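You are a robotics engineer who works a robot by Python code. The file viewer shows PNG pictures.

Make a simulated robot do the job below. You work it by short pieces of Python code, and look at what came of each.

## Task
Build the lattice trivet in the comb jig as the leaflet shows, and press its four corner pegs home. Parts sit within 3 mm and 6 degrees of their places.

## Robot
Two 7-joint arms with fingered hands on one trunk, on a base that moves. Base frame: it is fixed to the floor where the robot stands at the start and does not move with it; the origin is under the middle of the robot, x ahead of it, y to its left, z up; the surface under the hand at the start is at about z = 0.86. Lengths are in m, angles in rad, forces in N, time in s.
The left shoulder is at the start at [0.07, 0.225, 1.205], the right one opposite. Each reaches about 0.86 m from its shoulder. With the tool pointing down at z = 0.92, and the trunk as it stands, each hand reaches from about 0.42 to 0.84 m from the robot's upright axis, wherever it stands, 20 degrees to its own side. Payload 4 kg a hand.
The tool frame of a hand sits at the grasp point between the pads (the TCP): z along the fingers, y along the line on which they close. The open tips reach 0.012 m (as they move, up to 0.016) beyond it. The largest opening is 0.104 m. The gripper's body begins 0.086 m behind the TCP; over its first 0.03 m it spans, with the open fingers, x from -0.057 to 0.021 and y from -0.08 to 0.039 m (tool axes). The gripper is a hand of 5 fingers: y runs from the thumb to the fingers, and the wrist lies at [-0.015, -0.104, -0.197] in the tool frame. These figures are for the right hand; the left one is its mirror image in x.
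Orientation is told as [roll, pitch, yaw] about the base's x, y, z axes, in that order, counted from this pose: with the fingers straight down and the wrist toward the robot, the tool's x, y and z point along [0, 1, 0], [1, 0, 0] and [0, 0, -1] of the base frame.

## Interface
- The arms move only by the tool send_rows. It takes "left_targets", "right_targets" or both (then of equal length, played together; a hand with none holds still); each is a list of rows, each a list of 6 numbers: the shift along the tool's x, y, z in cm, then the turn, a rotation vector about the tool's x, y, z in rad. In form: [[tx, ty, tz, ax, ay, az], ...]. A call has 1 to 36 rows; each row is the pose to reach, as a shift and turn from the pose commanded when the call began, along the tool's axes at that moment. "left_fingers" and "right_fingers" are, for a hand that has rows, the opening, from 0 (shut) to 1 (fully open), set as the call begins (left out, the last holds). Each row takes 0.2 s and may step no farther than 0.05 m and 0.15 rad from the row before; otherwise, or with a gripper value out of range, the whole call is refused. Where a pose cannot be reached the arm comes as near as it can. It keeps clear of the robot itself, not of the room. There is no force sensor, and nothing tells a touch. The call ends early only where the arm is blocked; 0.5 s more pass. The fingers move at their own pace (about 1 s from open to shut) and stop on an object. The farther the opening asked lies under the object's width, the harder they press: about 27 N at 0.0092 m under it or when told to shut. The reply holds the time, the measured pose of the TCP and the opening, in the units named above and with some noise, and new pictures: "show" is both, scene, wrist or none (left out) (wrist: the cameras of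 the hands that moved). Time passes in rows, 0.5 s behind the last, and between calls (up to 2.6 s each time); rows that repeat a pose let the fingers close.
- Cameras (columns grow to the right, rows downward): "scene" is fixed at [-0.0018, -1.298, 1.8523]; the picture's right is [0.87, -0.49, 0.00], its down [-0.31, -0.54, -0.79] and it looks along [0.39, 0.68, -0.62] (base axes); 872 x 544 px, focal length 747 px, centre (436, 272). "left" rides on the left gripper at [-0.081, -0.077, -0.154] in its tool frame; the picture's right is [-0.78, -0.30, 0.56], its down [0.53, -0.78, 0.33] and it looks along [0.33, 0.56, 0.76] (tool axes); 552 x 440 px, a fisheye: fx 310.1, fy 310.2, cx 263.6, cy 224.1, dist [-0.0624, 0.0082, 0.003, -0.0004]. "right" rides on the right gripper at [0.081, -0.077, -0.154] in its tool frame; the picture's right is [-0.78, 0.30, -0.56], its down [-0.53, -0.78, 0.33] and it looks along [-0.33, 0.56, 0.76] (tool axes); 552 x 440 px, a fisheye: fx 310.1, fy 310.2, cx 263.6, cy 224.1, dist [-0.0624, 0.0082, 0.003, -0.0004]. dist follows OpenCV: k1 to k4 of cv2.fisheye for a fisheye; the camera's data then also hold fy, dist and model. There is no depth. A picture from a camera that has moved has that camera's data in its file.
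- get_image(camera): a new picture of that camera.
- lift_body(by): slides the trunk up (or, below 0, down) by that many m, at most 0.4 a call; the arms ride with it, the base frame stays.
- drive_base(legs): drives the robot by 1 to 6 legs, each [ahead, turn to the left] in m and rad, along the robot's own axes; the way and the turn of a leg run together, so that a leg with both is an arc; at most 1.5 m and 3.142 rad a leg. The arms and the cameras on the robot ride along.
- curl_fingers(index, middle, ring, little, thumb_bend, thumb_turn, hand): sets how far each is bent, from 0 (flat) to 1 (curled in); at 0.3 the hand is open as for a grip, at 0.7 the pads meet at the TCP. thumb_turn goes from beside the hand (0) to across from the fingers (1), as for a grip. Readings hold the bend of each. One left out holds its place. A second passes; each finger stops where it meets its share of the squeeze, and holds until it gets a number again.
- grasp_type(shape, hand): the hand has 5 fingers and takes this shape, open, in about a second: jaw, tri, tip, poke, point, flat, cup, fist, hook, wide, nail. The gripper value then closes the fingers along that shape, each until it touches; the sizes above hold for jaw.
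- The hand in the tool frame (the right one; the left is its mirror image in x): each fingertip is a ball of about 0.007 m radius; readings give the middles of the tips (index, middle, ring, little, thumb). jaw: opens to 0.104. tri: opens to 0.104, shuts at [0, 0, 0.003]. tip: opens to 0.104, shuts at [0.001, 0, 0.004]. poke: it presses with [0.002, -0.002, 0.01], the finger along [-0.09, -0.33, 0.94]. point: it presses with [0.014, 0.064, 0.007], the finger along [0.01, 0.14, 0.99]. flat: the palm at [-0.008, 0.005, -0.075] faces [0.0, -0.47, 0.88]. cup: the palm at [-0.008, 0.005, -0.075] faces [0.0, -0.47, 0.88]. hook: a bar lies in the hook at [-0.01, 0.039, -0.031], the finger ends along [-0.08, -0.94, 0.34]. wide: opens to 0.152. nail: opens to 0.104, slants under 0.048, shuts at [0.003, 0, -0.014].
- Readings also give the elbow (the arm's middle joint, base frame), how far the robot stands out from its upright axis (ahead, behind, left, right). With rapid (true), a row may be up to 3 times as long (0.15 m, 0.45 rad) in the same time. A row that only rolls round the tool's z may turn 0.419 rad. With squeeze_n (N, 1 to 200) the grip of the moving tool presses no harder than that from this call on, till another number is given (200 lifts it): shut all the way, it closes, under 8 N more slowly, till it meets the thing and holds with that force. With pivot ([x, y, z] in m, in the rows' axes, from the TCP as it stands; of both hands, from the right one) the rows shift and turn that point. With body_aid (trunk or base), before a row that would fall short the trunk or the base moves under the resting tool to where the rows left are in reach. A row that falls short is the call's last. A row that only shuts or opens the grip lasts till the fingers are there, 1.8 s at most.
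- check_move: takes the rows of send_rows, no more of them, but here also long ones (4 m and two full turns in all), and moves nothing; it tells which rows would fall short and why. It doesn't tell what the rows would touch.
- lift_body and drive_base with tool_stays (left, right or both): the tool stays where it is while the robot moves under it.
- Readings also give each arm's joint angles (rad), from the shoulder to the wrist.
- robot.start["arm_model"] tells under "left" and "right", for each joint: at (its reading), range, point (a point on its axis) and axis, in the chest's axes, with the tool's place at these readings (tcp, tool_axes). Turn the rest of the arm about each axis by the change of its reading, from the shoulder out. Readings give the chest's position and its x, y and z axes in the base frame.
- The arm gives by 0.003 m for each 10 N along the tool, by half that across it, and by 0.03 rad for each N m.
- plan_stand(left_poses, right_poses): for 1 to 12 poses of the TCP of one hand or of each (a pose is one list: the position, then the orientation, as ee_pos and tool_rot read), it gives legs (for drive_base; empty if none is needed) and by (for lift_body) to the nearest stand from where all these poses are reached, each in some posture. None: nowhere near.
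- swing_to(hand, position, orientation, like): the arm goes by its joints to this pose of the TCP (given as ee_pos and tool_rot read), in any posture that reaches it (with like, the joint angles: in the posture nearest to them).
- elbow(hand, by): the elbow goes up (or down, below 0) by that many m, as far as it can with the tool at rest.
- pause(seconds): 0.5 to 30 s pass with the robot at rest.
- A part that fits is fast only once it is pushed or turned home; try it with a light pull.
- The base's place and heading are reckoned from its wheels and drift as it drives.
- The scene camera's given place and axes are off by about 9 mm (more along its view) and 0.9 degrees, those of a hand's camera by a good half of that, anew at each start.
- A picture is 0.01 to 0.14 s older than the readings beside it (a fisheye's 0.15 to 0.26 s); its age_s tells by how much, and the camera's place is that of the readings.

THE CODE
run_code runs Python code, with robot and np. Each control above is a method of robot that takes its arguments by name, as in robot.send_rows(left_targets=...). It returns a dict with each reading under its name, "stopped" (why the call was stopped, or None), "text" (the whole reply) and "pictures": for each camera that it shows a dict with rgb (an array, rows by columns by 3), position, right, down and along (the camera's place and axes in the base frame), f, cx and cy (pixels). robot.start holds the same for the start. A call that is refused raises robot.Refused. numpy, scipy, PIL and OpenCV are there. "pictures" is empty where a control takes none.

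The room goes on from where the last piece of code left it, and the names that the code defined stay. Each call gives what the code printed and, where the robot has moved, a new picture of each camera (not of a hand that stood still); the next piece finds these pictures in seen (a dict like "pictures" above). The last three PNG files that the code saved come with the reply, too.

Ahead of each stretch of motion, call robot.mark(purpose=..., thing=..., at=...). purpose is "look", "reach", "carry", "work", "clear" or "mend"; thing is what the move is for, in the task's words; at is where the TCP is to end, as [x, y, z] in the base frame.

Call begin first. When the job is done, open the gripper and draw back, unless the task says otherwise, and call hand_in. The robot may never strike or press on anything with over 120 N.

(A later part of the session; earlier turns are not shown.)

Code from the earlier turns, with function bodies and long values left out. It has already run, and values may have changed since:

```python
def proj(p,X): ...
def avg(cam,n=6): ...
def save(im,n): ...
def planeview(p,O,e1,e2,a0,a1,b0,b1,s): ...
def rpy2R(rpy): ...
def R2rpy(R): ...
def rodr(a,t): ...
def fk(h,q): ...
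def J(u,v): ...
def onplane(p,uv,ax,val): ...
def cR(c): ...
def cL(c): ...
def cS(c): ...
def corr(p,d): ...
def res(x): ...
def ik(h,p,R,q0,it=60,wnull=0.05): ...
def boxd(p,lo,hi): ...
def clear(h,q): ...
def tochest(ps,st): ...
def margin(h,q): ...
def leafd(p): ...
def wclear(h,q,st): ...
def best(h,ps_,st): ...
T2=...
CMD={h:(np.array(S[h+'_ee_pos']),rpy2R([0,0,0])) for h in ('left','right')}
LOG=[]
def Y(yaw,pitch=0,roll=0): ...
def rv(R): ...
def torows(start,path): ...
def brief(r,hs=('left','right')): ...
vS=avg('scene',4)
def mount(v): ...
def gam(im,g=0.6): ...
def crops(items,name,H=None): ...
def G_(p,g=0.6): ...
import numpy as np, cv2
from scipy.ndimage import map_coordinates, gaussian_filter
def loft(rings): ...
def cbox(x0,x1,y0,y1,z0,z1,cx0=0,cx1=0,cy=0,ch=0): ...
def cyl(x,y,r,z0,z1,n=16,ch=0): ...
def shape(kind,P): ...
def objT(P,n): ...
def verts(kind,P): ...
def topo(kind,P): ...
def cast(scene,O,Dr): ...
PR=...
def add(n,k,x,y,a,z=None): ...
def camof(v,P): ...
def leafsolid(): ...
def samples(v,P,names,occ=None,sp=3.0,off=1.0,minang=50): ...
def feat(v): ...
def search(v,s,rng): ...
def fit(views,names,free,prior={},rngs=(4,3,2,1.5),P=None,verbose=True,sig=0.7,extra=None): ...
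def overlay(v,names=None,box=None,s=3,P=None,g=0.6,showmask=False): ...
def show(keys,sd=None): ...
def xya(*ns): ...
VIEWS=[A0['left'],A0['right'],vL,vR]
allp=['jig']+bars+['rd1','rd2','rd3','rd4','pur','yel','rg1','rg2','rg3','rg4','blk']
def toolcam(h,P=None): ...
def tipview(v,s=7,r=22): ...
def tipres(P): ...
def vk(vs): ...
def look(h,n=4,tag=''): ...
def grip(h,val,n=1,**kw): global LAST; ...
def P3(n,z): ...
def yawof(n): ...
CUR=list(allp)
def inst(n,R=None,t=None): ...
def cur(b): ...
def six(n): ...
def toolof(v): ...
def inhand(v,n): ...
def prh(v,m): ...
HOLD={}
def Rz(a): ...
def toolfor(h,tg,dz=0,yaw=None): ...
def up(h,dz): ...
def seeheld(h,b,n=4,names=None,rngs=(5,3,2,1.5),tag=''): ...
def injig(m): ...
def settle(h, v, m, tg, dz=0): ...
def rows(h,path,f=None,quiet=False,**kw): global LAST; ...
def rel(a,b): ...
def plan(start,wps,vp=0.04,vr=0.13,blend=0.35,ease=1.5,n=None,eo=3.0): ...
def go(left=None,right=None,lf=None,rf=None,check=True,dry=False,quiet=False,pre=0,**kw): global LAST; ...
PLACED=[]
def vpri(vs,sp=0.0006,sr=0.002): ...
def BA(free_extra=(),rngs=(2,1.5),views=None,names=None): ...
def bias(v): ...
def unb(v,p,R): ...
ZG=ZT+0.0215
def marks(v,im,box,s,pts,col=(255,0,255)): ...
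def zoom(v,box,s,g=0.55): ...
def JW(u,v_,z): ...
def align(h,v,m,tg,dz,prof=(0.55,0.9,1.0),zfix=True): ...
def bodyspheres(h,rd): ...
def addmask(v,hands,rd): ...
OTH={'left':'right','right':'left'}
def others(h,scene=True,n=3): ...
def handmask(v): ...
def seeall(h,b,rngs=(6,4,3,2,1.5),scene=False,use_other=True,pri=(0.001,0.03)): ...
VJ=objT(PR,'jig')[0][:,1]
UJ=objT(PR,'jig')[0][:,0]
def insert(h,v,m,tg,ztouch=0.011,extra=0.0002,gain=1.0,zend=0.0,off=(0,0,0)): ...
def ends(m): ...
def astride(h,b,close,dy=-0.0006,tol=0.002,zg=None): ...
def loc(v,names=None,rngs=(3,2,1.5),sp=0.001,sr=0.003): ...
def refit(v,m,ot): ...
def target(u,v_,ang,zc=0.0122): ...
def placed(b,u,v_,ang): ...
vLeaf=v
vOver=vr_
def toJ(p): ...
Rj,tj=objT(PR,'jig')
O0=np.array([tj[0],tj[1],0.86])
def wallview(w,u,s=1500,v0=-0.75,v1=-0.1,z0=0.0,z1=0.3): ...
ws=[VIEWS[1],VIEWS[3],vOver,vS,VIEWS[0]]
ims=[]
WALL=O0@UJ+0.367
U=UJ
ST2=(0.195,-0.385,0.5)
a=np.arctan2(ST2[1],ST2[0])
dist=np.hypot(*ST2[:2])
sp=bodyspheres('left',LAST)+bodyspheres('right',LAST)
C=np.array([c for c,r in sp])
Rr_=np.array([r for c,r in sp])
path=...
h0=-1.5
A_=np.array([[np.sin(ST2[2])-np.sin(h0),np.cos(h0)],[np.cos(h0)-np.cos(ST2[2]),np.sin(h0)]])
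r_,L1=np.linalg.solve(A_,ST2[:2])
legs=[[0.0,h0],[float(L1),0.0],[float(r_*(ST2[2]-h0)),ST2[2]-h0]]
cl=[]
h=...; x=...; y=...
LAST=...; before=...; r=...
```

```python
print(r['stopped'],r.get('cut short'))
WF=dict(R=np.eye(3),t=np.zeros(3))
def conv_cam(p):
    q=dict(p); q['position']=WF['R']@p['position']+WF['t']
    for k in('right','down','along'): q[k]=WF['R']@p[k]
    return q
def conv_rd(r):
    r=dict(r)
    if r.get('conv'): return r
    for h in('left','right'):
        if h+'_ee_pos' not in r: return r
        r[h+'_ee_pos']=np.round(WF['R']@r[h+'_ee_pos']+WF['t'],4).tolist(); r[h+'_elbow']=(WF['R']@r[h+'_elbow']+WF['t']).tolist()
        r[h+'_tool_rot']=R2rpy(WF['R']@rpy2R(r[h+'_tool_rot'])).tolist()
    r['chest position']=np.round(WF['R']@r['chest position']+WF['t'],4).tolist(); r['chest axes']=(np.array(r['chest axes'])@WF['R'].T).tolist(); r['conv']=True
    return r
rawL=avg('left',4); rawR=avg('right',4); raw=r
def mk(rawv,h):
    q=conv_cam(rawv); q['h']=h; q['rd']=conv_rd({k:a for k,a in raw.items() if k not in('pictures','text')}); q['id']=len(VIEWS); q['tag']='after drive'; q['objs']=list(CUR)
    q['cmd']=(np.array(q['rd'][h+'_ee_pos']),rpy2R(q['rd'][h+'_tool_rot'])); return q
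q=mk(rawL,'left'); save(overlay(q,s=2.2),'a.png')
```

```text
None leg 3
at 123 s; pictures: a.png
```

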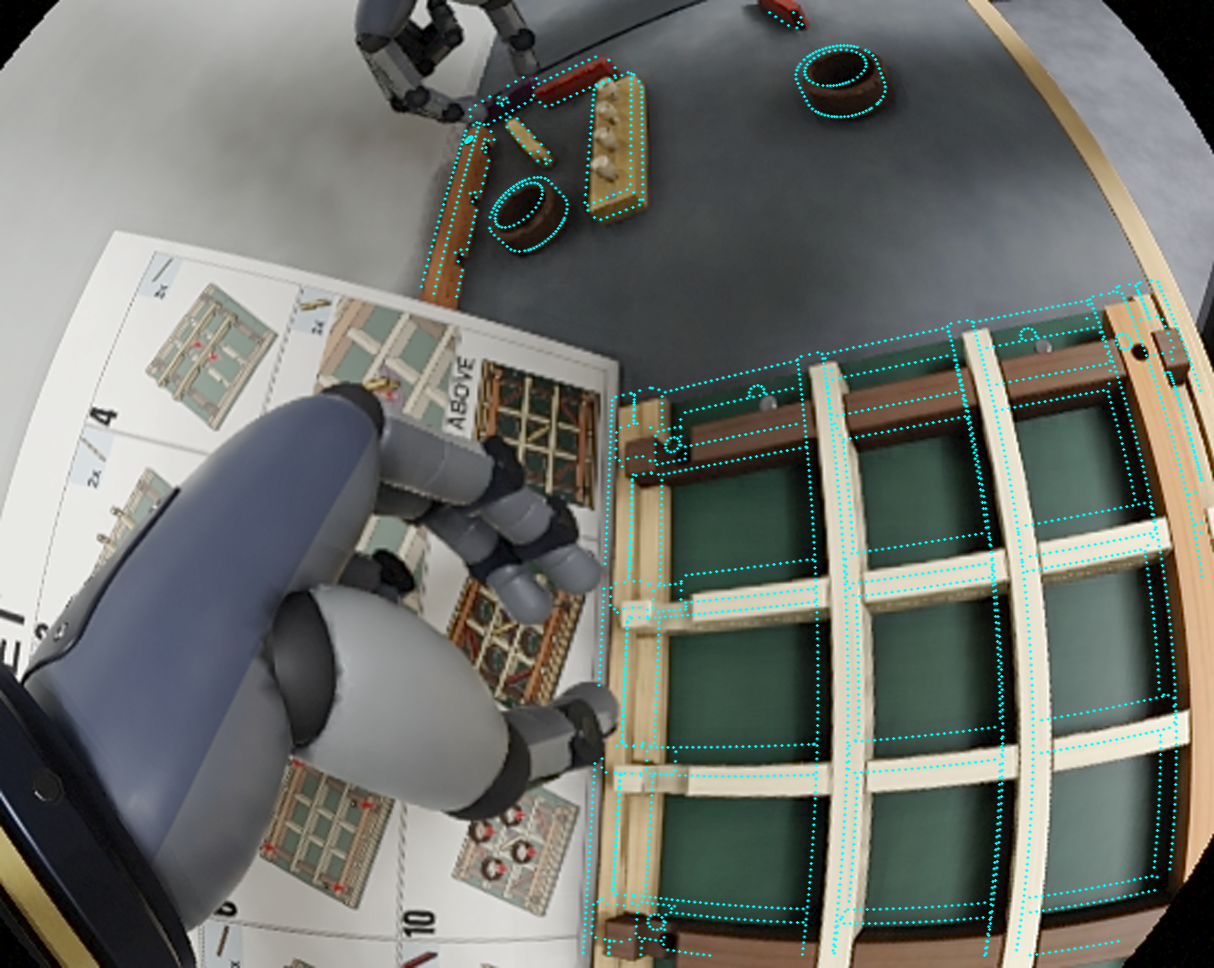

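```python
def reg(rawv,h,init=None):
    q=mk(rawv,h); addmask(q,[OTH[h]],q['rd']); ks=vk([q])
    for k in ks: PR[k]=0
    if init is not None:
        for i in range(3): PR[ks[i]]=init[i]
    fit([q],[c for c in CUR if c in allp or c in PLACED],ks,{k:(0,0.02 if i in(0,1,5) else 0.002) for i,k in enumerate(ks)},rngs=(8,6,4,3,2,1.5)); show(ks); return q,np.array([PR[k] for k in ks])
qL,eL=reg(rawL,'left',(0.005,-0.006,0)); qR,eR=reg(rawR,'right',(0.005,-0.006,0))
A_=np.array([rawL['position'][:2],rawR['position'][:2]]); B_=A_+[eL[:2],eR[:2]]
da=B_[1]-B_[0]; db=A_[1]-A_[0]; th=np.arctan2(da[1],da[0])-np.arctan2(db[1],db[0]); print(th,eL[5],eR[5])
th=np.mean([th,eL[5],eR[5]]); WF['R']=Rz(th); WF['t']=np.r_[B_.mean(0)-(WF['R'][:2,:2]@A_.mean(0)),0]; print(WF)
class Wrap:
    def __init__(s,rb): s.rb=rb; s.start=rb.start; s.Refused=rb.Refused
    def __getattr__(s,n):
        f=getattr(s.rb,n)
        def g(*a,**k):
            r=f(*a,**k)
            if isinstance(r,dict):
                pics=r.get('pictures',{}); r=conv_rd(r); r['pictures']={c:(p if c=='scene' else conv_cam(p)) for c,p in pics.items()}
            return r
        return g
RB0=robot
LAST=conv_rd(raw)
for h in('left','right'):
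    pb=np.array(before[h+'_ee_pos']); Rb=rpy2R(before[h+'_tool_rot']); pn=np.array(LAST[h+'_ee_pos']); Rn=rpy2R(LAST[h+'_tool_rot'])
    Q=Rz(rv(Rn@Rb.T)[2]); CMD[h]=(pn+Q@(CMD[h][0]-pb),Q@CMD[h][1]); print(h,CMD[h][0],np.degrees(R2rpy(CMD[h][1])))
    c=RB0.check_move(**{h+'_targets':[[0.]*6]}); tp=np.array(c[h+' fingertips at the last pose, as now bent (base frame)'])@WF['R'].T+WF['t']
    print(np.round((tp-(CMD[h][0]+np.array(LAST[h+'_fingertips'])@CMD[h][1].T)).mean(0)*1e3,1))
```

```text
n 2299 med|e| 0.23
v62_0=8.10 v62_1=-6.57 v62_2=-0.99 v62_3=-0.75 v62_4=1.39 v62_5=-5.83
n 732 med|e| 0.22
v62_0=6.51 v62_1=-8.17 v62_2=0.56 v62_3=-2.01 v62_4=1.33 v62_5=-0.63
-0.006174144802606252 -0.0058320586120430935 -0.0006314171391059271
{'R': array([[ 0.99999113,  0.00421253,  0.        ],
       [-0.00421253,  0.99999113, -0.        ],
       [-0.        ,  0.        ,  1.        ]]), 't': array([ 0.00846826, -0.00542182,  0.        ])}
left [ 0.51448408 -0.14799975  0.9998    ] [  0.           0.         -58.02587456]
[ 0.2 -0.3  0.1]
right [ 0.64194874 -0.46568532  0.989     ] [ 0.          0.         31.85948339]
[1.2 0.5 1.2]
at 123 s; pictures: scene
```

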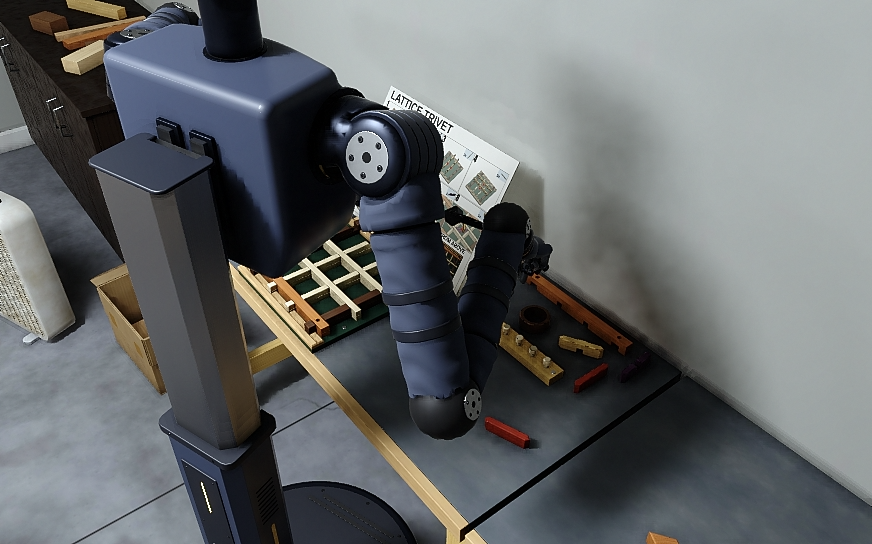

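```python
RB=Wrap(RB0)
def avg(cam,n=6):
    ps=[RB.get_image(camera=cam)['pictures'][cam] for i in range(n)]
    q=dict(ps[-1]); q['rgb']=np.mean([a['rgb'].astype(float) for a in ps],0).round().astype(np.uint8); return q
def grip(h,val,n=1,**kw):
    global LAST
    r=RB.send_rows(**{h+'_targets':[[0.]*6]*n,h+'_fingers':float(val)},**kw); LAST=r; brief(r,[h]); print('tips',r[h+'_fingertips'][:2],r[h+'_fingertips'][4]); return r
def rows(h,path,f=None,quiet=False,**kw):
    global LAST
    args={h+'_targets':torows(CMD[h],path)}
    if f is not None: args[h+'_fingers']=float(f)
    r=RB.send_rows(**args,**kw); LAST=r; CMD[h]=path[-1]; LOG.append((dict(CMD),{k:v for k,v in r.items() if k!='pictures'}))
    if not quiet: brief(r,[h]); print('tips',r[h+'_fingertips'][:2],r[h+'_fingertips'][4])
    if r['stopped']: print(r['text']); raise RuntimeError('stopped')
    return r
def go(left=None,right=None,lf=None,rf=None,check=True,dry=False,quiet=False,pre=0,**kw):
    global LAST
    pk={k:kw.pop(k) for k in list(kw) if k in('vp','vr','blend','ease','n','eo')}
    W={h:w for h,w in(('left',left),('right',right)) if w is not None}
    ph={h:plan(CMD[h],w,**pk) for h,w in W.items()}; N=max(len(a) for a in ph.values()); pk['n']=N
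    ph={h:[CMD[h]]*pre+plan(CMD[h],w,**pk) for h,w in W.items()}
    args={h+'_targets':torows(CMD[h],ph[h]) for h in W}
    if check or dry:
        c=RB0.check_move(**args)
        if dry or not c['text'].startswith('every row is in reach'):
            print(N,'rows;',c['text'][:500].split('fingertips')[0])
            if not dry: raise RuntimeError('not in reach')
            return
    if lf is not None: args['left_fingers']=float(lf)
    if rf is not None: args['right_fingers']=float(rf)
    r=RB.send_rows(**args,**kw); LAST=r
    for h in W: CMD[h]=ph[h][-1]
    LOG.append((dict(CMD),{k:v for k,v in r.items() if k!='pictures'}))
    if not quiet or r['stopped']:
        brief(r,W)
        for h in W: print('  tips',r[h+'_fingertips'][:2],r[h+'_fingertips'][4])
    if r['stopped']: print(r['text']); raise RuntimeError('stopped')
    return r
def mark(purpose,thing,at): RB0.mark(purpose=purpose,thing=thing,at=[float(a) for a in WF['R'].T@(np.array(at)-WF['t'])])
CMD['left']=(CMD['left'][0]+[.0002,-.0003,.0001],CMD['left'][1]); CMD['right']=(CMD['right'][0]+[.0012,.0005,.0012],CMD['right'][1])
RO2=Y(yawof('o2')-90,-4); mark('reach','far orange bar',P3('o2',ZG+0.001))
go(left=[([0.42,0.07,1.0],Y(-85))],right=[(P3('o2',0.96)-UJ*0.006,RO2),(P3('o2',0.925)-UJ*0.002,RO2,0.02)],vp=0.035)
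v=look('right',5,'over o2'); loc(v); vl=look('left',3,'wait'); addmask(vl,['right'],vl['rd']); loc(vl)
save(overlay(v,s=2.7),'a.png')
crops([(vOver,(140,145,260,235),8,0.8),(qR,(165,295,285,415),5,0.5)],'b.png')
```

```text
left t=125.2 pos [0.4201 0.0698 1.    ] rpy [  0.1  -0.2 -84.9] err mm [ 0.1 -0.2  0. ] deg [-0.17 -0.07  0.08] w 0.0241 q [ 1.27  1.15 -1.76  1.61  2.14 -1.13 -1.76] chest z 1.3857
right t=125.2 pos [ 0.7864 -0.4837  0.9242] rpy [ 0.2 -3.8  7.1] err mm [ 0.5 -0.2 -0.8] deg [ 0.2   0.25 -0.06] w 0.0294 q [-0.08  0.29  0.08  1.84  0.06 -1.11  0.38] chest z 1.3857
  tips [[-0.0087, 0.0191, 0.004], [0.0091, 0.019, 0.0042]] [0.0007, -0.0206, 0.002]
  tips [[0.0081, 0.0211, 0.0045], [-0.0081, 0.0197, 0.0029]] [0.0006, -0.0224, 0.0029]
loc n=594 med 0.86; true-cmd mm [ 4.5 -6.   4. ] deg [-0.19 -0.11 -0.43]
loc n=1972 med 0.26; true-cmd mm [-3.6 -1.3 -1.3] deg [-0.22 -0.08  0.2 ]
at 125 s; pictures: scene, right, left, a.png, b.png
```

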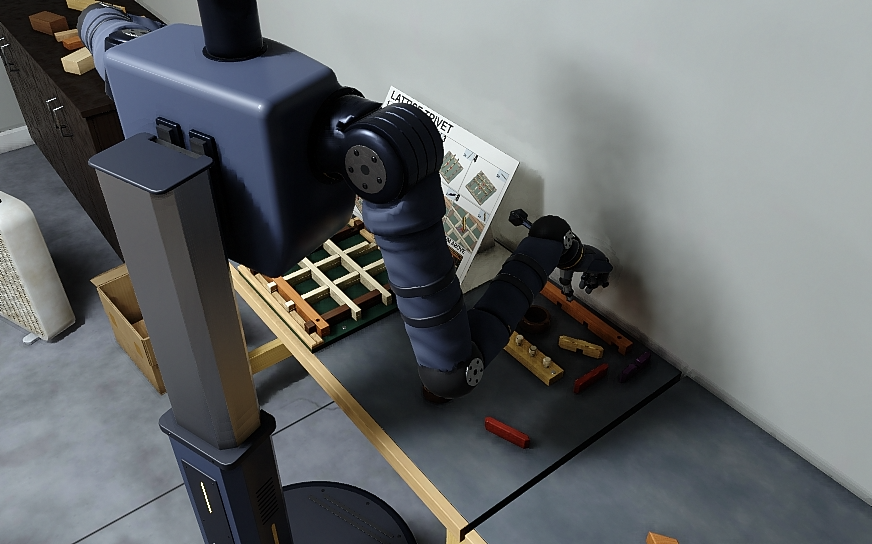

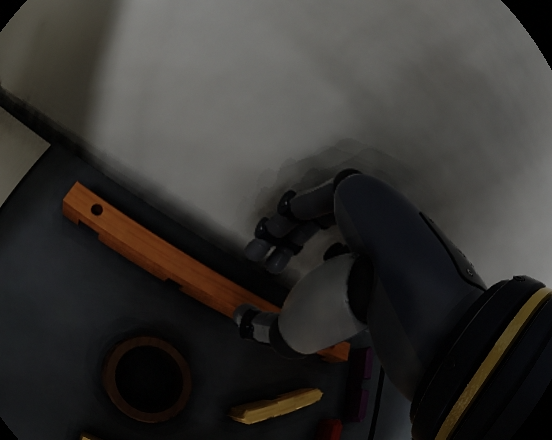

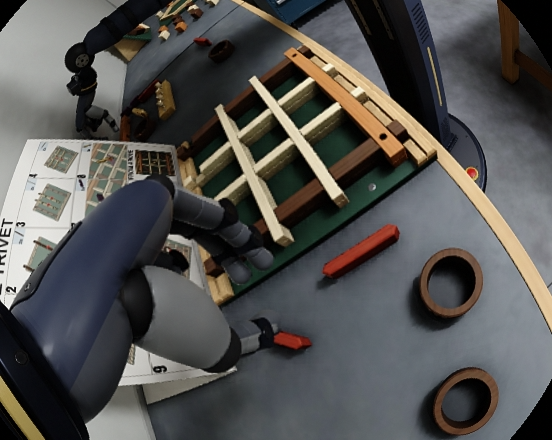

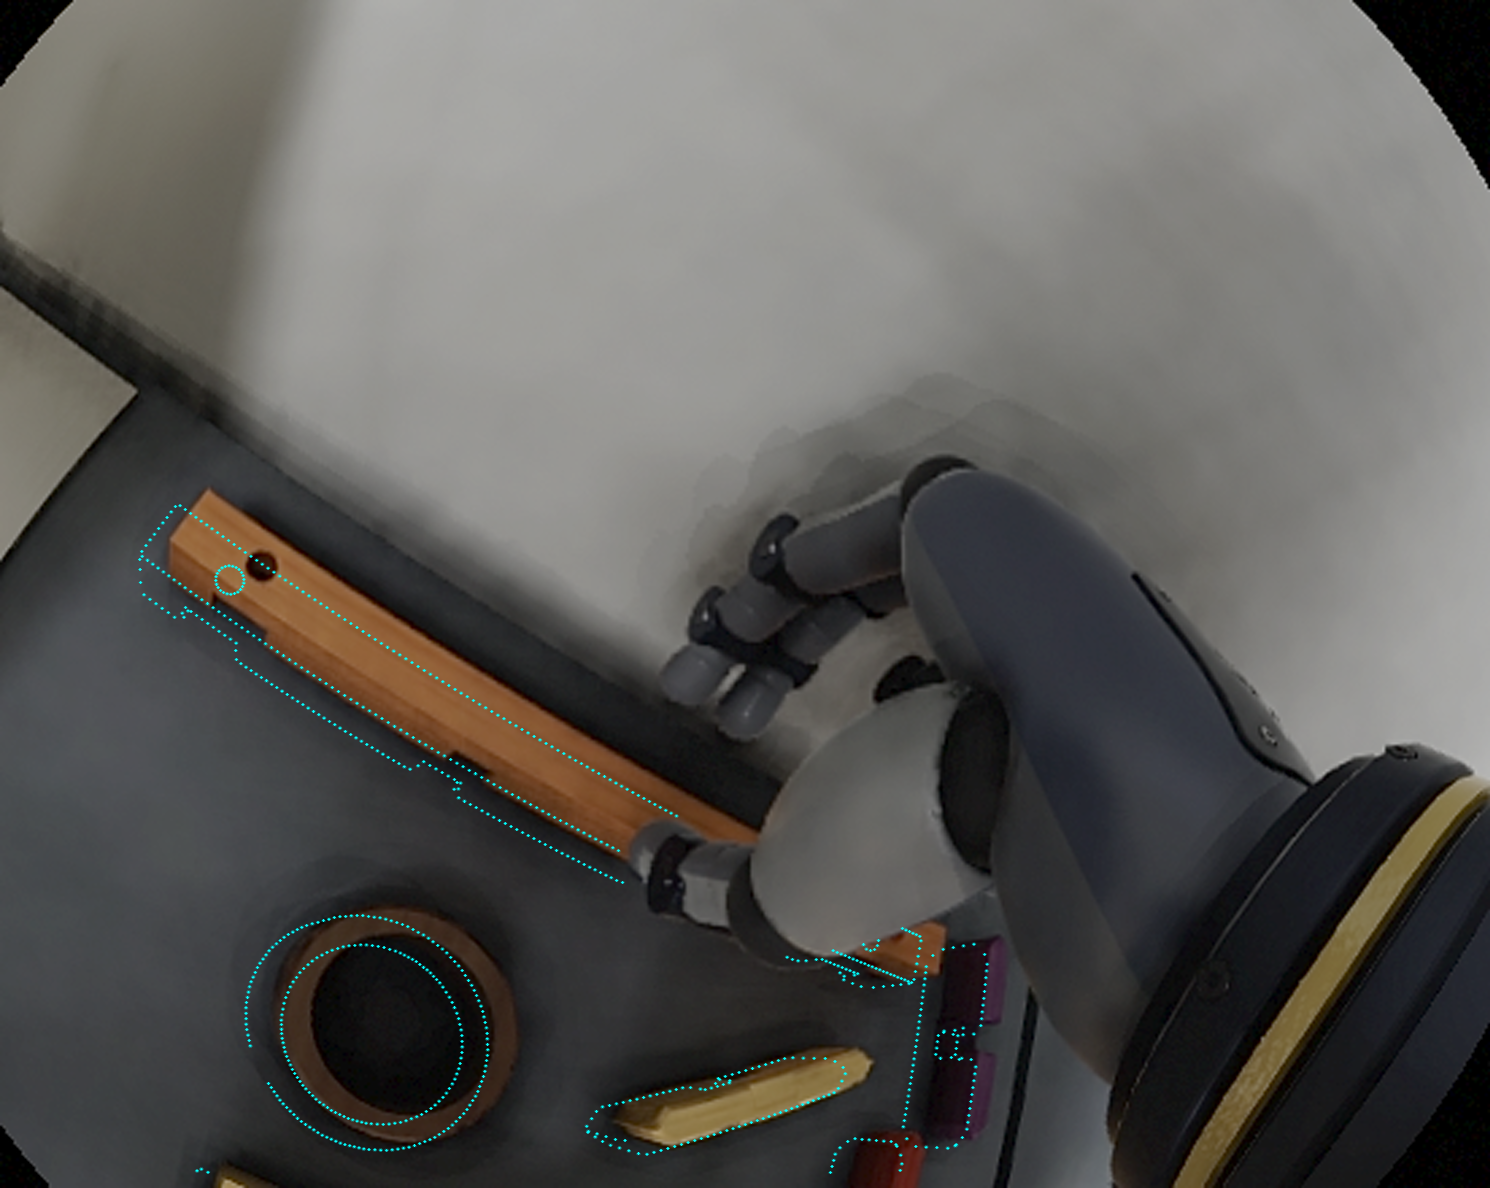

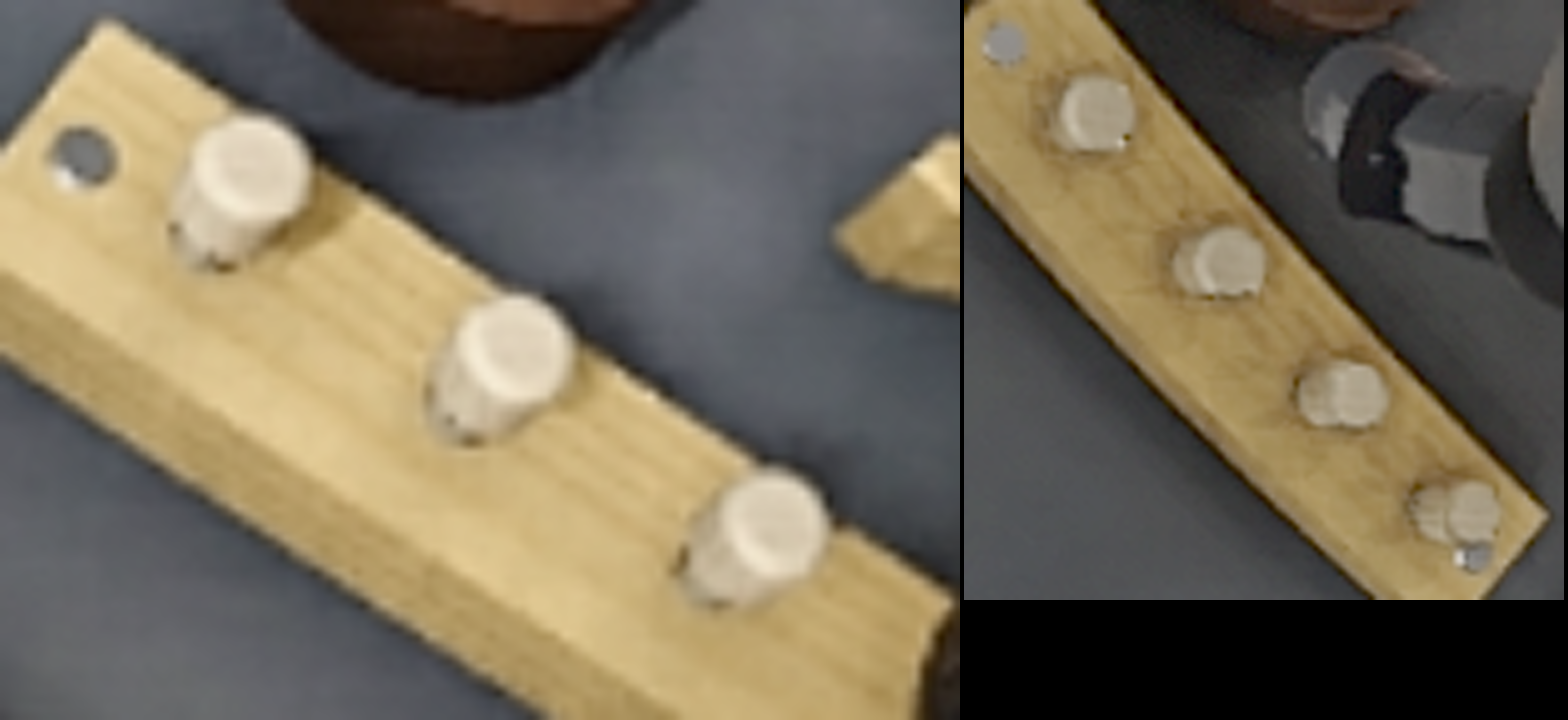

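```python
for w in (v,vl):
    for k in vk([w]): PR[k]=0
    loc(w,rngs=(8,6,4,3,2,1.5),sp=0.004,sr=0.004); show(vk([w]))
def rereg(ws):
    # fold the common planar offset of these views into the frame conversion
    A_=np.array([w['cmd'][0][:2] for w in ws]); B_=np.array([toolof(w)[0][:2] for w in ws])-[0.0005,-0.0005]
    a=A_-A_.mean(0); b=B_-B_.mean(0); th=np.arctan2(np.cross(a,b).sum(),(a*b).sum()); Q=Rz(th); t=np.r_[B_.mean(0)-Q[:2,:2]@A_.mean(0),0]; print('rereg',th,B_.mean(0)-A_.mean(0))
    global LAST
    WF['R']=Q@WF['R']; WF['t']=Q@WF['t']+t
    for h in CMD: CMD[h]=(Q@CMD[h][0]+t,Q@CMD[h][1])
    for h in CMD:
        LAST[h+'_ee_pos']=(Q@LAST[h+'_ee_pos']+t).tolist(); LAST[h+'_tool_rot']=R2rpy(Q@rpy2R(LAST[h+'_tool_rot'])).tolist()
rereg([v,vl])
v=look('right',4,'over o2'); loc(v); show(vk([v])); vl=look('left',3,'wait'); addmask(vl,['right'],vl['rd']); loc(vl); show(vk([vl]))
sd=fit([v],['o2'],xya('o2'),rngs=(2,1.5)); show(xya('o2'))
```

```text
loc n=593 med 0.20; true-cmd mm [-1.1 -1.1 -1.2] deg [-0.09  0.47  0.03]
v62_0=-0.52 v62_1=-0.28 v62_2=-0.68 v62_3=-3.58 v62_4=3.29 v62_5=3.10
loc n=1973 med 0.26; true-cmd mm [-3.7 -1.3 -1.3] deg [-0.21 -0.12  0.2 ]
v63_0=-3.28 v63_1=-0.74 v63_2=-0.65 v63_3=-1.96 v63_4=-1.51 v63_5=0.69
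rereg 0.003537288274348394 [-0.00290477 -0.00072351]
loc n=593 med 0.19; true-cmd mm [ 0.8 -1.1 -1.2] deg [-0.07  0.37 -0.15]
v64_0=1.28 v64_1=0.02 v64_2=-0.75 v64_3=-3.23 v64_4=1.54 v64_5=-0.13
loc n=1973 med 0.26; true-cmd mm [ 0.1  0.  -1.3] deg [-0.21 -0.13 -0.  ]
v65_0=0.75 v65_1=0.93 v65_2=-0.62 v65_3=-1.83 v65_4=-1.74 v65_5=-2.84
n 260 med|e| 0.20
o2.x=787.92 o2.y=-483.34 o2.a=97.21
at 125 s; pictures: none, as the robot has not moved
```

```python
RO2=Y(yawof('o2')-90,-4); p=P3('o2',PR['zt']+0.0118)-RO2[:,2]*0.0095; p,R=unb(v,p,RO2)
mark('reach','far orange bar',p)
go(right=[(p+[0,0,0.02],R),(p,R,0.01)],vp=0.015)
v=astride('right','o2',0.10,dy=-0.0005)
tg=target(0.111,0,90); pp=toolfor('right',tg,0.030,yaw=8)
mark('carry','far orange bar',toolfor('right',tg,0,yaw=8)[0])
wp=[(CMD['right'][0]+[0,0,0.066]-UJ*0.006,CMD['right'][1],0.025),(JW(0.09,-0.365,ZG+0.07),pp[1]),(pp[0]+[0,0,0.028],pp[1]),pp+(0.014,)]
go(right=wp,vp=0.038,blend=0.35)
v,m=seeall('right','o2'); ends(m)
```

```text
right t=126.9 pos [ 0.7856 -0.4812  0.8829] rpy [ 0.2 -4.4  7.4] err mm [-0.9  1.2  0.4] deg [0.14 0.05 0.06] w 0.0288 q [-0.08  0.27  0.06  1.71  0.02 -0.96  0.39] chest z 1.3857
  tips [[0.0081, 0.0211, 0.0045], [-0.0085, 0.0211, 0.0039]] [0.0006, -0.0224, 0.0029]
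loc n=315 med 0.17; true-cmd mm [ 0.8 -0.8  0.5] deg [ 0.05 -0.19 -0.09]
in hand mm [-0.27 -0.2  11.19] axis [1.e+00 6.e-04 9.e-04] up [ 9.000e-04  7.970e-02 -9.968e-01]
right t=128.4 pos [ 0.7856 -0.4813  0.8828] rpy [ 0.2 -4.4  7.3] err mm [-0.9  1.1  0.3] deg [ 0.14  0.05 -0.06] w 0.0143 q [-0.08  0.27  0.06  1.71  0.02 -0.96  0.39] chest z 1.3857
tips [[0.0076, 0.0136, 0.0038], [-0.0094, 0.013, 0.004]] [-0.0004, -0.0138, 0.0011]
right t=133.5 pos [ 0.532  -0.1412  0.9255] rpy [ 0.2 -4.6  7.8] err mm [0.7 1.  1.1] deg [ 0.13 -0.05 -0.22] w 0.0151 q [ 0.33 -0.04 -1.16  1.58 -0.44 -1.68  1.42] chest z 1.3846
  tips [[0.009, 0.0133, 0.0029], [-0.0092, 0.0119, 0.0022]] [-0.0004, -0.0138, 0.0011]
loc n=941 med 0.33; true-cmd mm [2.  0.6 0.4] deg [-0.14 -0.15 -0.34]
o2@2 in jig mm [1.1271e+02 5.0000e-02 3.2120e+01] rpy [-2.01, -0.39, 89.3]
loc n=1693 med 0.27; true-cmd mm [ 0.2  0.8 -1.5] deg [-0.1  -0.02  0.06]
n 290 med|e| 0.17
o2@2 in jig mm [1.1272e+02 8.0000e-02 3.2080e+01] rpy [-1.93, -0.34, 89.28]
in hand mm [-0.51 -1.13  9.85] axis [ 0.9999  0.0079 -0.0072] up [-0.0075  0.0483 -0.9988]
ends (u,v,z) mm [[111.1, -129.9, 31.3], [114.4, 130.1, 32.8]]
at 134 s; pictures: scene, right
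```

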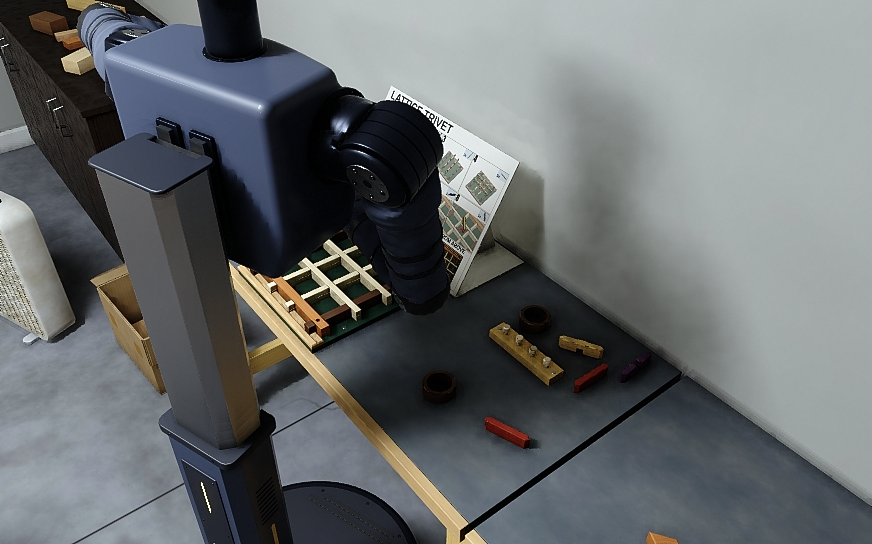

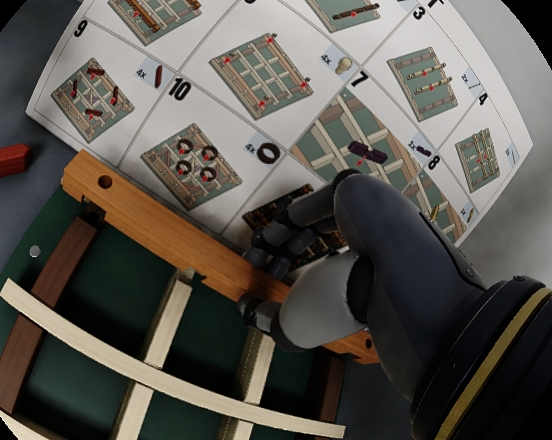

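```python
align('right',v,m,tg,0.016,prof=(0.2,0.5,0.78,0.94,0.99,1.0))
v,m=seeall('right','o2',pri=(0.0015,0.04)); ends(m)
Ro,to=objT(PR,m); er=[(Rj.T@(to+Ro[:,0]*s*0.111-tj))[0]-0.111 for s in(-1,1)]; print(er)
if max(np.abs(er))<0.002:
    insert('right',v,m,tg,ztouch=0.014,zend=0.0012,gain=0.7)
    v,m=seeall('right','o2',pri=(0.002,0.05)); ends(m)
```

```text
move mm [ -1.   -0.1 -16. ] deg [-0.59  1.87  0.73]
right t=134.9 pos [ 0.5305 -0.1416  0.9092] rpy [-0.1 -2.5  8.8] err mm [0.2 0.7 0.8] deg [0.13 0.14 0.06] w 0.0151 q [ 0.37 -0.02 -1.2   1.55 -0.35 -1.66  1.47] chest z 1.3848
tips [[0.009, 0.0133, 0.0029], [-0.0092, 0.0119, 0.0022]] [-0.0004, -0.0138, 0.0011]
loc n=954 med 0.31; true-cmd mm [1.7 0.5 0.9] deg [-0.16 -0.01 -0.11]
o2@3 in jig mm [1.1066e+02 8.0000e-02 1.6670e+01] rpy [-0.15, 0.06, 90.17]
loc n=1677 med 0.28; true-cmd mm [ 0.2  0.6 -1.5] deg [-0.09 -0.    0.07]
n 276 med|e| 0.13
o2@3 in jig mm [1.1065e+02 7.0000e-02 1.6690e+01] rpy [-0.15, 0.06, 90.17]
in hand mm [-0.41 -1.21  9.77] axis [ 0.9999  0.0089 -0.006 ] up [-0.0063  0.0431 -0.999 ]
ends (u,v,z) mm [[111.0, -129.9, 16.8], [110.3, 130.1, 16.6]]
[np.float64(-1.2623986417839572e-05), np.float64(-0.0006805449730815649)]
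move mm [  0.4  -0.  -15.2] deg [ 0.02  0.11 -0.12]
right t=136.9 pos [ 0.5303 -0.1407  0.894 ] rpy [-0.1 -2.5  8.8] err mm [-0.4  1.6  0.8] deg [0.1  0.03 0.18] w 0.0151 q [ 0.36 -0.02 -1.21  1.5  -0.36 -1.61  1.49] chest z 1.3849
tips [[0.009, 0.0133, 0.0029], [-0.0092, 0.0119, 0.0022]] [-0.0004, -0.0138, 0.0011]
loc n=1008 med 0.34; true-cmd mm [1.6 0.7 1. ] deg [-0.14 -0.14  0.02]
o2@4 in jig mm [111.05   0.18   1.55] rpy [-0.03, -0.11, 90.19]
loc n=1653 med 0.28; true-cmd mm [ 0.2  0.6 -1.6] deg [-0.08  0.01  0.06]
n 238 med|e| 0.13
o2@4 in jig mm [111.04   0.17   1.56] rpy [-0.03, -0.12, 90.19]
in hand mm [-0.45 -1.12  9.74] axis [ 0.9999  0.0087 -0.0083] up [-0.0087  0.0457 -0.9989]
ends (u,v,z) mm [[111.5, -129.8, 1.3], [110.6, 130.2, 1.8]]
at 137 s; pictures: scene, right
```

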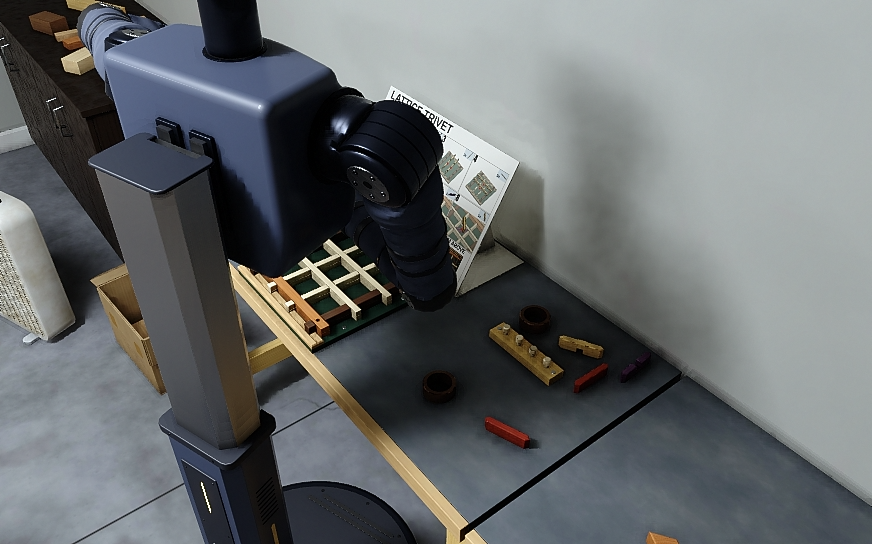

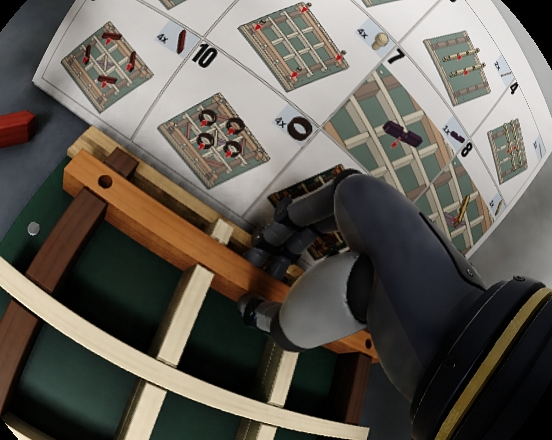

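```python
Rb,tb=objT(PR,'blk'); PEGS=[]
for i,s in enumerate((1.5,0.5,-0.5,-1.5)):
    n='pg%d'%(i+1); c=tb+Rb[:,0]*s*0.036; add(n,'peg',c[0],c[1],0,0.024); PEGS.append(n)
PR.update(pr=0.0065,ph=0.008,pc=0.001,ps=0.004,pl=0.02)
pv=[vOver,VIEWS[3],VIEWS[4],[w for w in VIEWS if w.get('tag')=='astride o1'][0]]
for w in pv: w['objs']=w['objs']+[p for p in PEGS if p not in w['objs']]
fit(pv,['blk'],xya('blk')+['bL','bw','bh'],rngs=(2,1.5)); show(xya('blk')+['bL','bw','bh'])
sd=fit(pv,PEGS,xya(*PEGS)+[p+'.z' for p in PEGS]+['pr','ph','ps'],rngs=(3,2,1.5,1.2)); show(xya(*PEGS)+[p+'.z' for p in PEGS]+['pr','ph','ps'],sd)
ims=[]
for w in (pv[0],pv[3],pv[2]):
    for n in PEGS[:2]:
        u=proj(camof(w,PR),objT(PR,n)[1]).round().astype(int); box=(u[0]-22,u[1]-22,u[0]+22,u[1]+22)
        ims.append(np.concatenate([zoom(w,box,6,1.0),overlay(w,[n],box=box,s=6,g=1.0)],0))
save(np.concatenate(ims,1),'a.png')
w=VIEWS[-2]; crops([(w,(330,50,375,85),14,0.9),(vLeaf,(90,60,130,100),12,0.9)],'b.png')
```

```text
n 516 med|e| 0.08
blk.x=634.97 blk.y=-527.08 blk.a=97.90 bL=160.24 bw=36.46 bh=17.08
n 371 med|e| 0.21
pg1.x=627.22(0.45) pg1.y=-473.43(0.13) pg2.x=632.38(0.49) pg2.y=-509.03(0.12) pg3.x=637.20(0.54) pg3.y=-544.45(0.18) pg4.x=642.64(1.75) pg4.y=-580.30(0.56) pg1.z=25.63(0.43) pg2.z=25.36(0.46) pg3.z=25.63(0.49) pg4.z=25.51(0.93) pr=6.52(0.09) ph=10.66(0.24) ps=3.34(0.20)
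at 137 s; pictures: a.png, b.png
```

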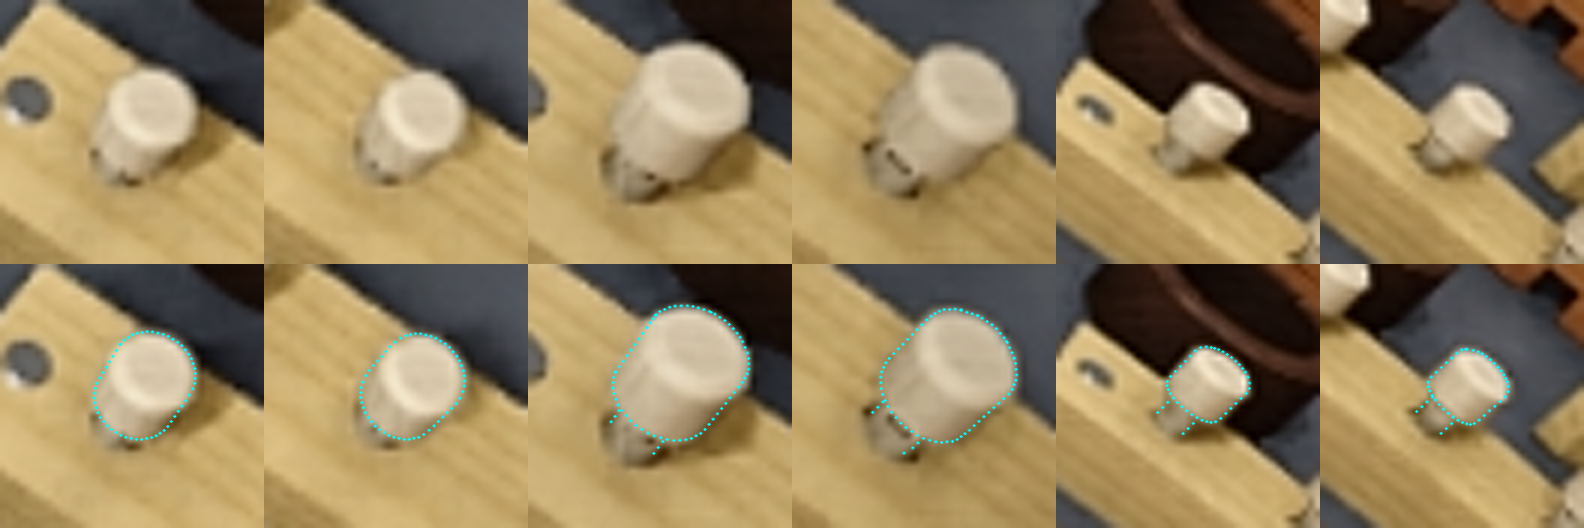

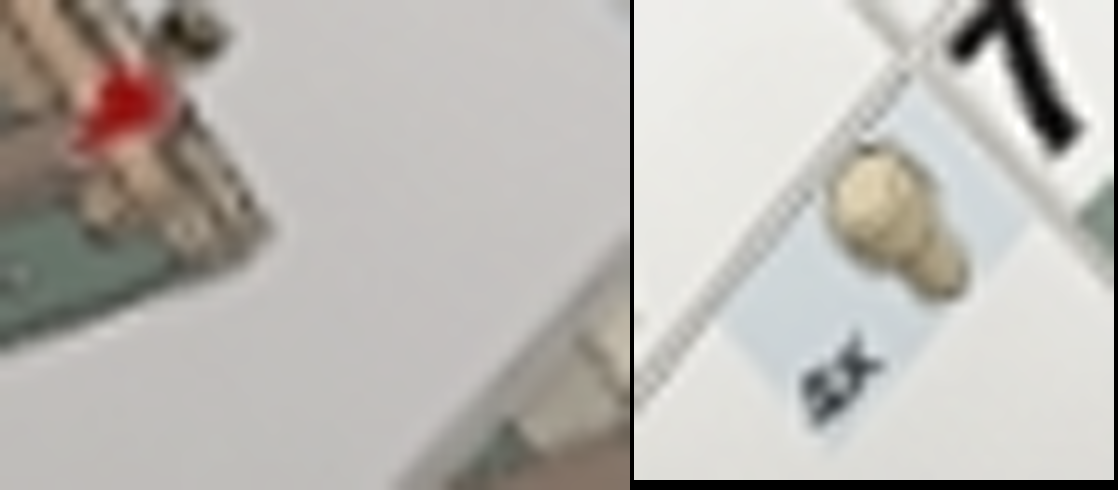

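```python
placed('o2',0.111,0,90); CUR+=PEGS; allp+=PEGS; PR['ps']=0.0038
for p_ in PEGS: PR[p_+'.z']=0.0255
ZP=PR['zt']+0.0255+PR['ph']-0.0042+0.0035   # TCP height for the grip: tip centres 4.2 mm under the head's top
RP=Y(30); pP=P3('pg1',ZP)+RP[:,1]*0.0022
mark('reach','first corner peg',pP)
go(right=[up('right',0.06)+(0.02,),(pP+[0,0,0.05],RP),(pP+[0,0,0.022],RP,0.015)],rf=0.22,pre=1,vp=0.04)
v=look('right',4,'over pg1'); loc(v)
sd=fit([v]+pv,PEGS,xya(*PEGS)+[p+'.z' for p in PEGS]+['pr','ph','ps'],rngs=(2,1.5,1.2)); show(xya(*PEGS)+[p+'.z' for p in PEGS]+['pr','ph','ps'])
save(overlay(v,s=4.5,box=(120,170,420,400)),'a.png')
```

```text
right t=141.2 pos [ 0.6273 -0.4724  0.9161] rpy [ 0.3  0.2 29.7] err mm [-1.8 -0.1 -1.4] deg [ 0.13  0.34 -0.3 ] w 0.0246 q [ 0.08  1.18 -0.97  2.17  0.01 -0.91  1.31] chest z 1.385
  tips [[0.0095, 0.0178, 0.0043], [-0.0083, 0.0181, 0.0048]] [-0.001, -0.0188, 0.0021]
loc n=566 med 0.19; true-cmd mm [ 0.4 -1.5  0.8] deg [ 0.04  0.1  -0.45]
n 459 med|e| 0.24
pg1.x=626.43 pg1.y=-473.49 pg2.x=632.27 pg2.y=-509.03 pg3.x=636.93 pg3.y=-544.44 pg4.x=641.46 pg4.y=-579.90 pg1.z=26.15 pg2.z=25.44 pg3.z=25.85 pg4.z=26.05 pr=6.47 ph=10.69 ps=3.30
at 141 s; pictures: scene, right, a.png
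```

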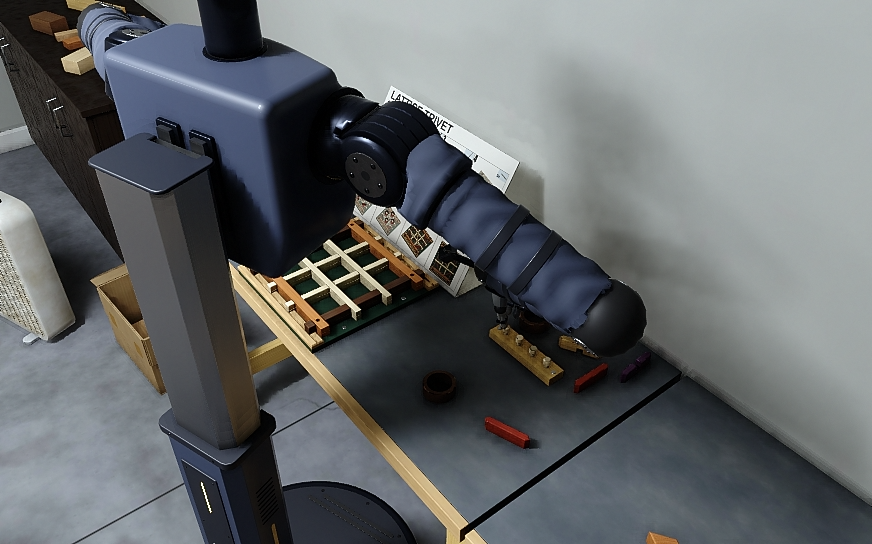

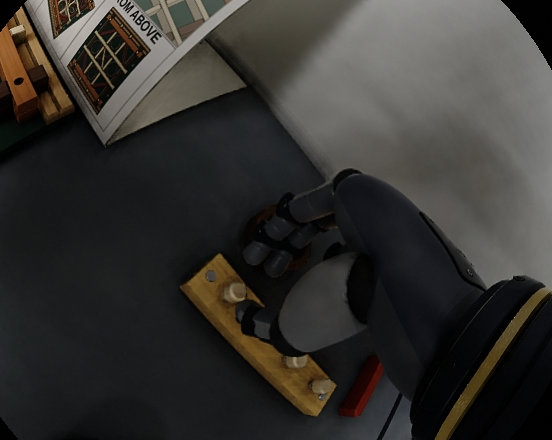

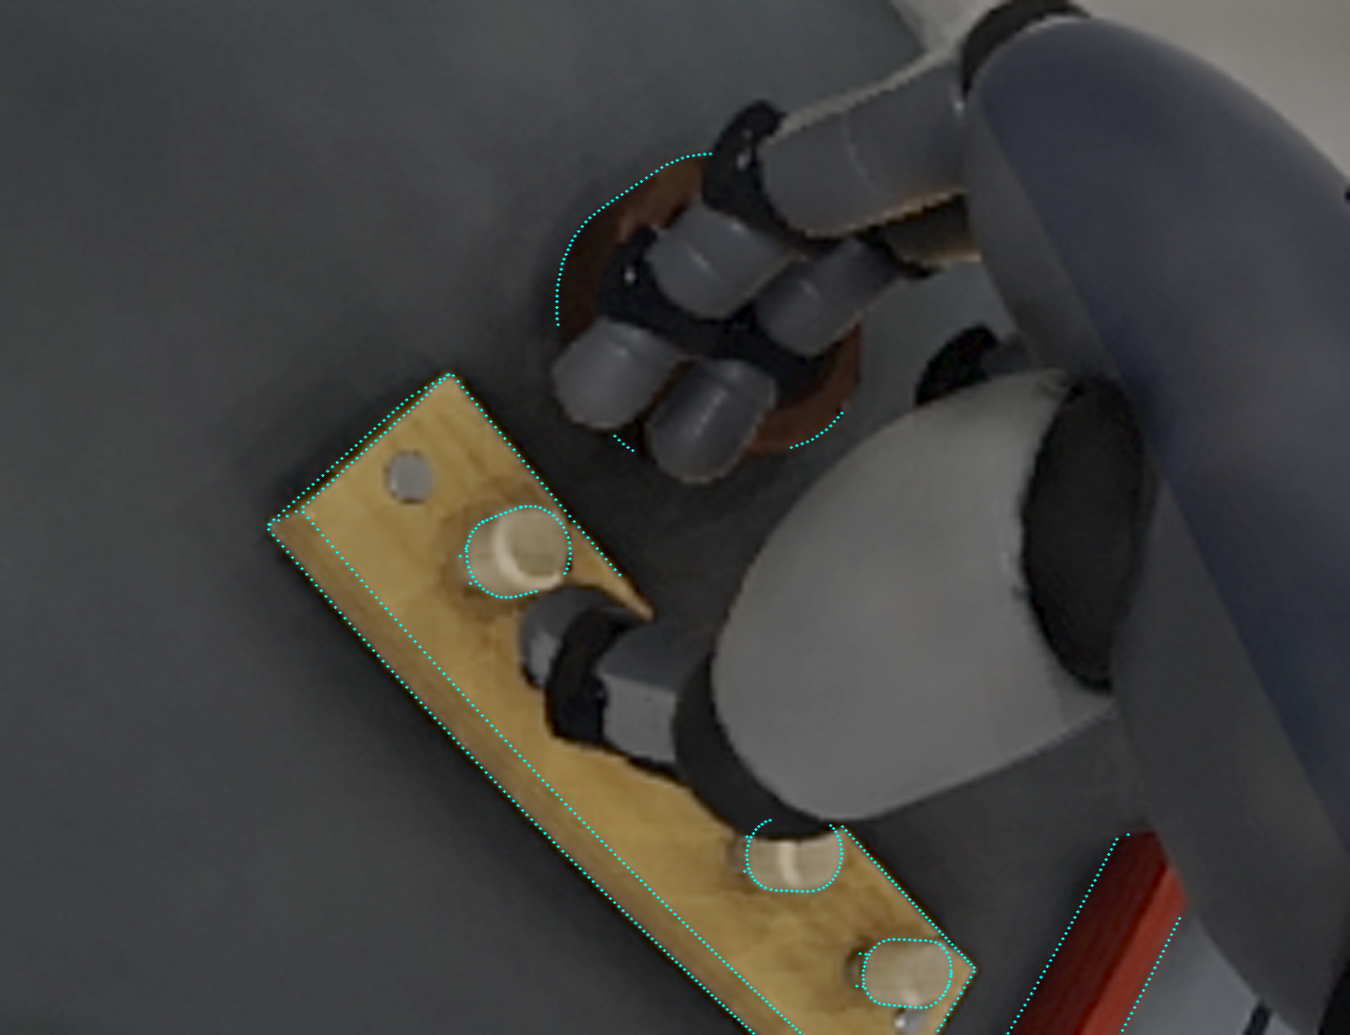

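```python
print('elbow',toJ(LAST['right_elbow']))
for p_ in PEGS: PR[p_+'.z']=0.0258
PR['ps']=0.0036
def unb(v,p,R):
    b,Q=bias(v); b=b.copy(); b[2]=0.6*b[2]+0.4*(v['rd'][v['h']+'_ee_pos'][2]-v['cmd'][0][2]); return np.array(p)-b,Q.T@R
ZP=PR['zt']+0.0258+PR['ph']-0.0045+0.0035
p,R=unb(v,P3('pg1',ZP)+RP[:,1]*0.0022,RP)
go(right=[(p+[0,0,0.012],R),(p,R)],vp=0.009)
grip('right',0.035,squeeze_n=200)
v0=look('right',3,'pg1 gripped'); loc(v0); print(np.round(inhand(v0,'pg1')[0]*1e3,1)); HOLD['right']=inhand(v0,'pg1')
mark('carry','first corner peg',JW(0.111,-0.111,0.905))
go(right=[up('right',0.028)],vp=0.01)
v=look('right',4,'pg1 lifted'); vl=look('left',3,'other')
crops([(v0,(205,235,305,335),7,0.6),(v,(205,235,305,335),7,0.6)],'a.png')
```

```text
elbow [-0.009 -0.666  1.243]
right t=142.5 pos [ 0.6276 -0.4714  0.8966] rpy [ 0.1  0.2 30.2] err mm [-0.3 -0.5  1. ] deg [ 0.02  0.36 -0.29] w 0.0246 q [ 0.06  1.13 -0.98  2.11 -0.03 -0.87  1.31] chest z 1.385
  tips [[0.0095, 0.0178, 0.0043], [-0.0083, 0.0181, 0.0048]] [-0.001, -0.0188, 0.0021]
right t=144.0 pos [ 0.6273 -0.4715  0.8967] rpy [ 0.1  0.2 30.2] err mm [-0.6 -0.6  1.1] deg [ 0.02  0.36 -0.29] w 0.0123 q [ 0.06  1.13 -0.98  2.11 -0.03 -0.87  1.31] chest z 1.385
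tips [[0.0077, 0.0092, 0.0023], [-0.009, 0.0105, 0.0032]] [0.001, -0.0106, 0.0022]
loc n=533 med 0.22; true-cmd mm [ 0.4 -1.1  0.7] deg [ 0.09  0.18 -0.42]
[-0.3 -2.4 10.4]
right t=145.4 pos [ 0.6274 -0.4704  0.9226] rpy [ 0.   0.2 30.2] err mm [-0.5  0.5 -1. ] deg [-0.08  0.3  -0.29] w 0.0091 q [ 0.1   1.19 -0.99  2.19  0.02 -0.92  1.31] chest z 1.3843
  tips [[0.0079, 0.0077, 0.0027], [-0.009, 0.0105, 0.0032]] [0.0012, -0.0117, 0.0017]
at 145 s; pictures: scene, right, a.png
```

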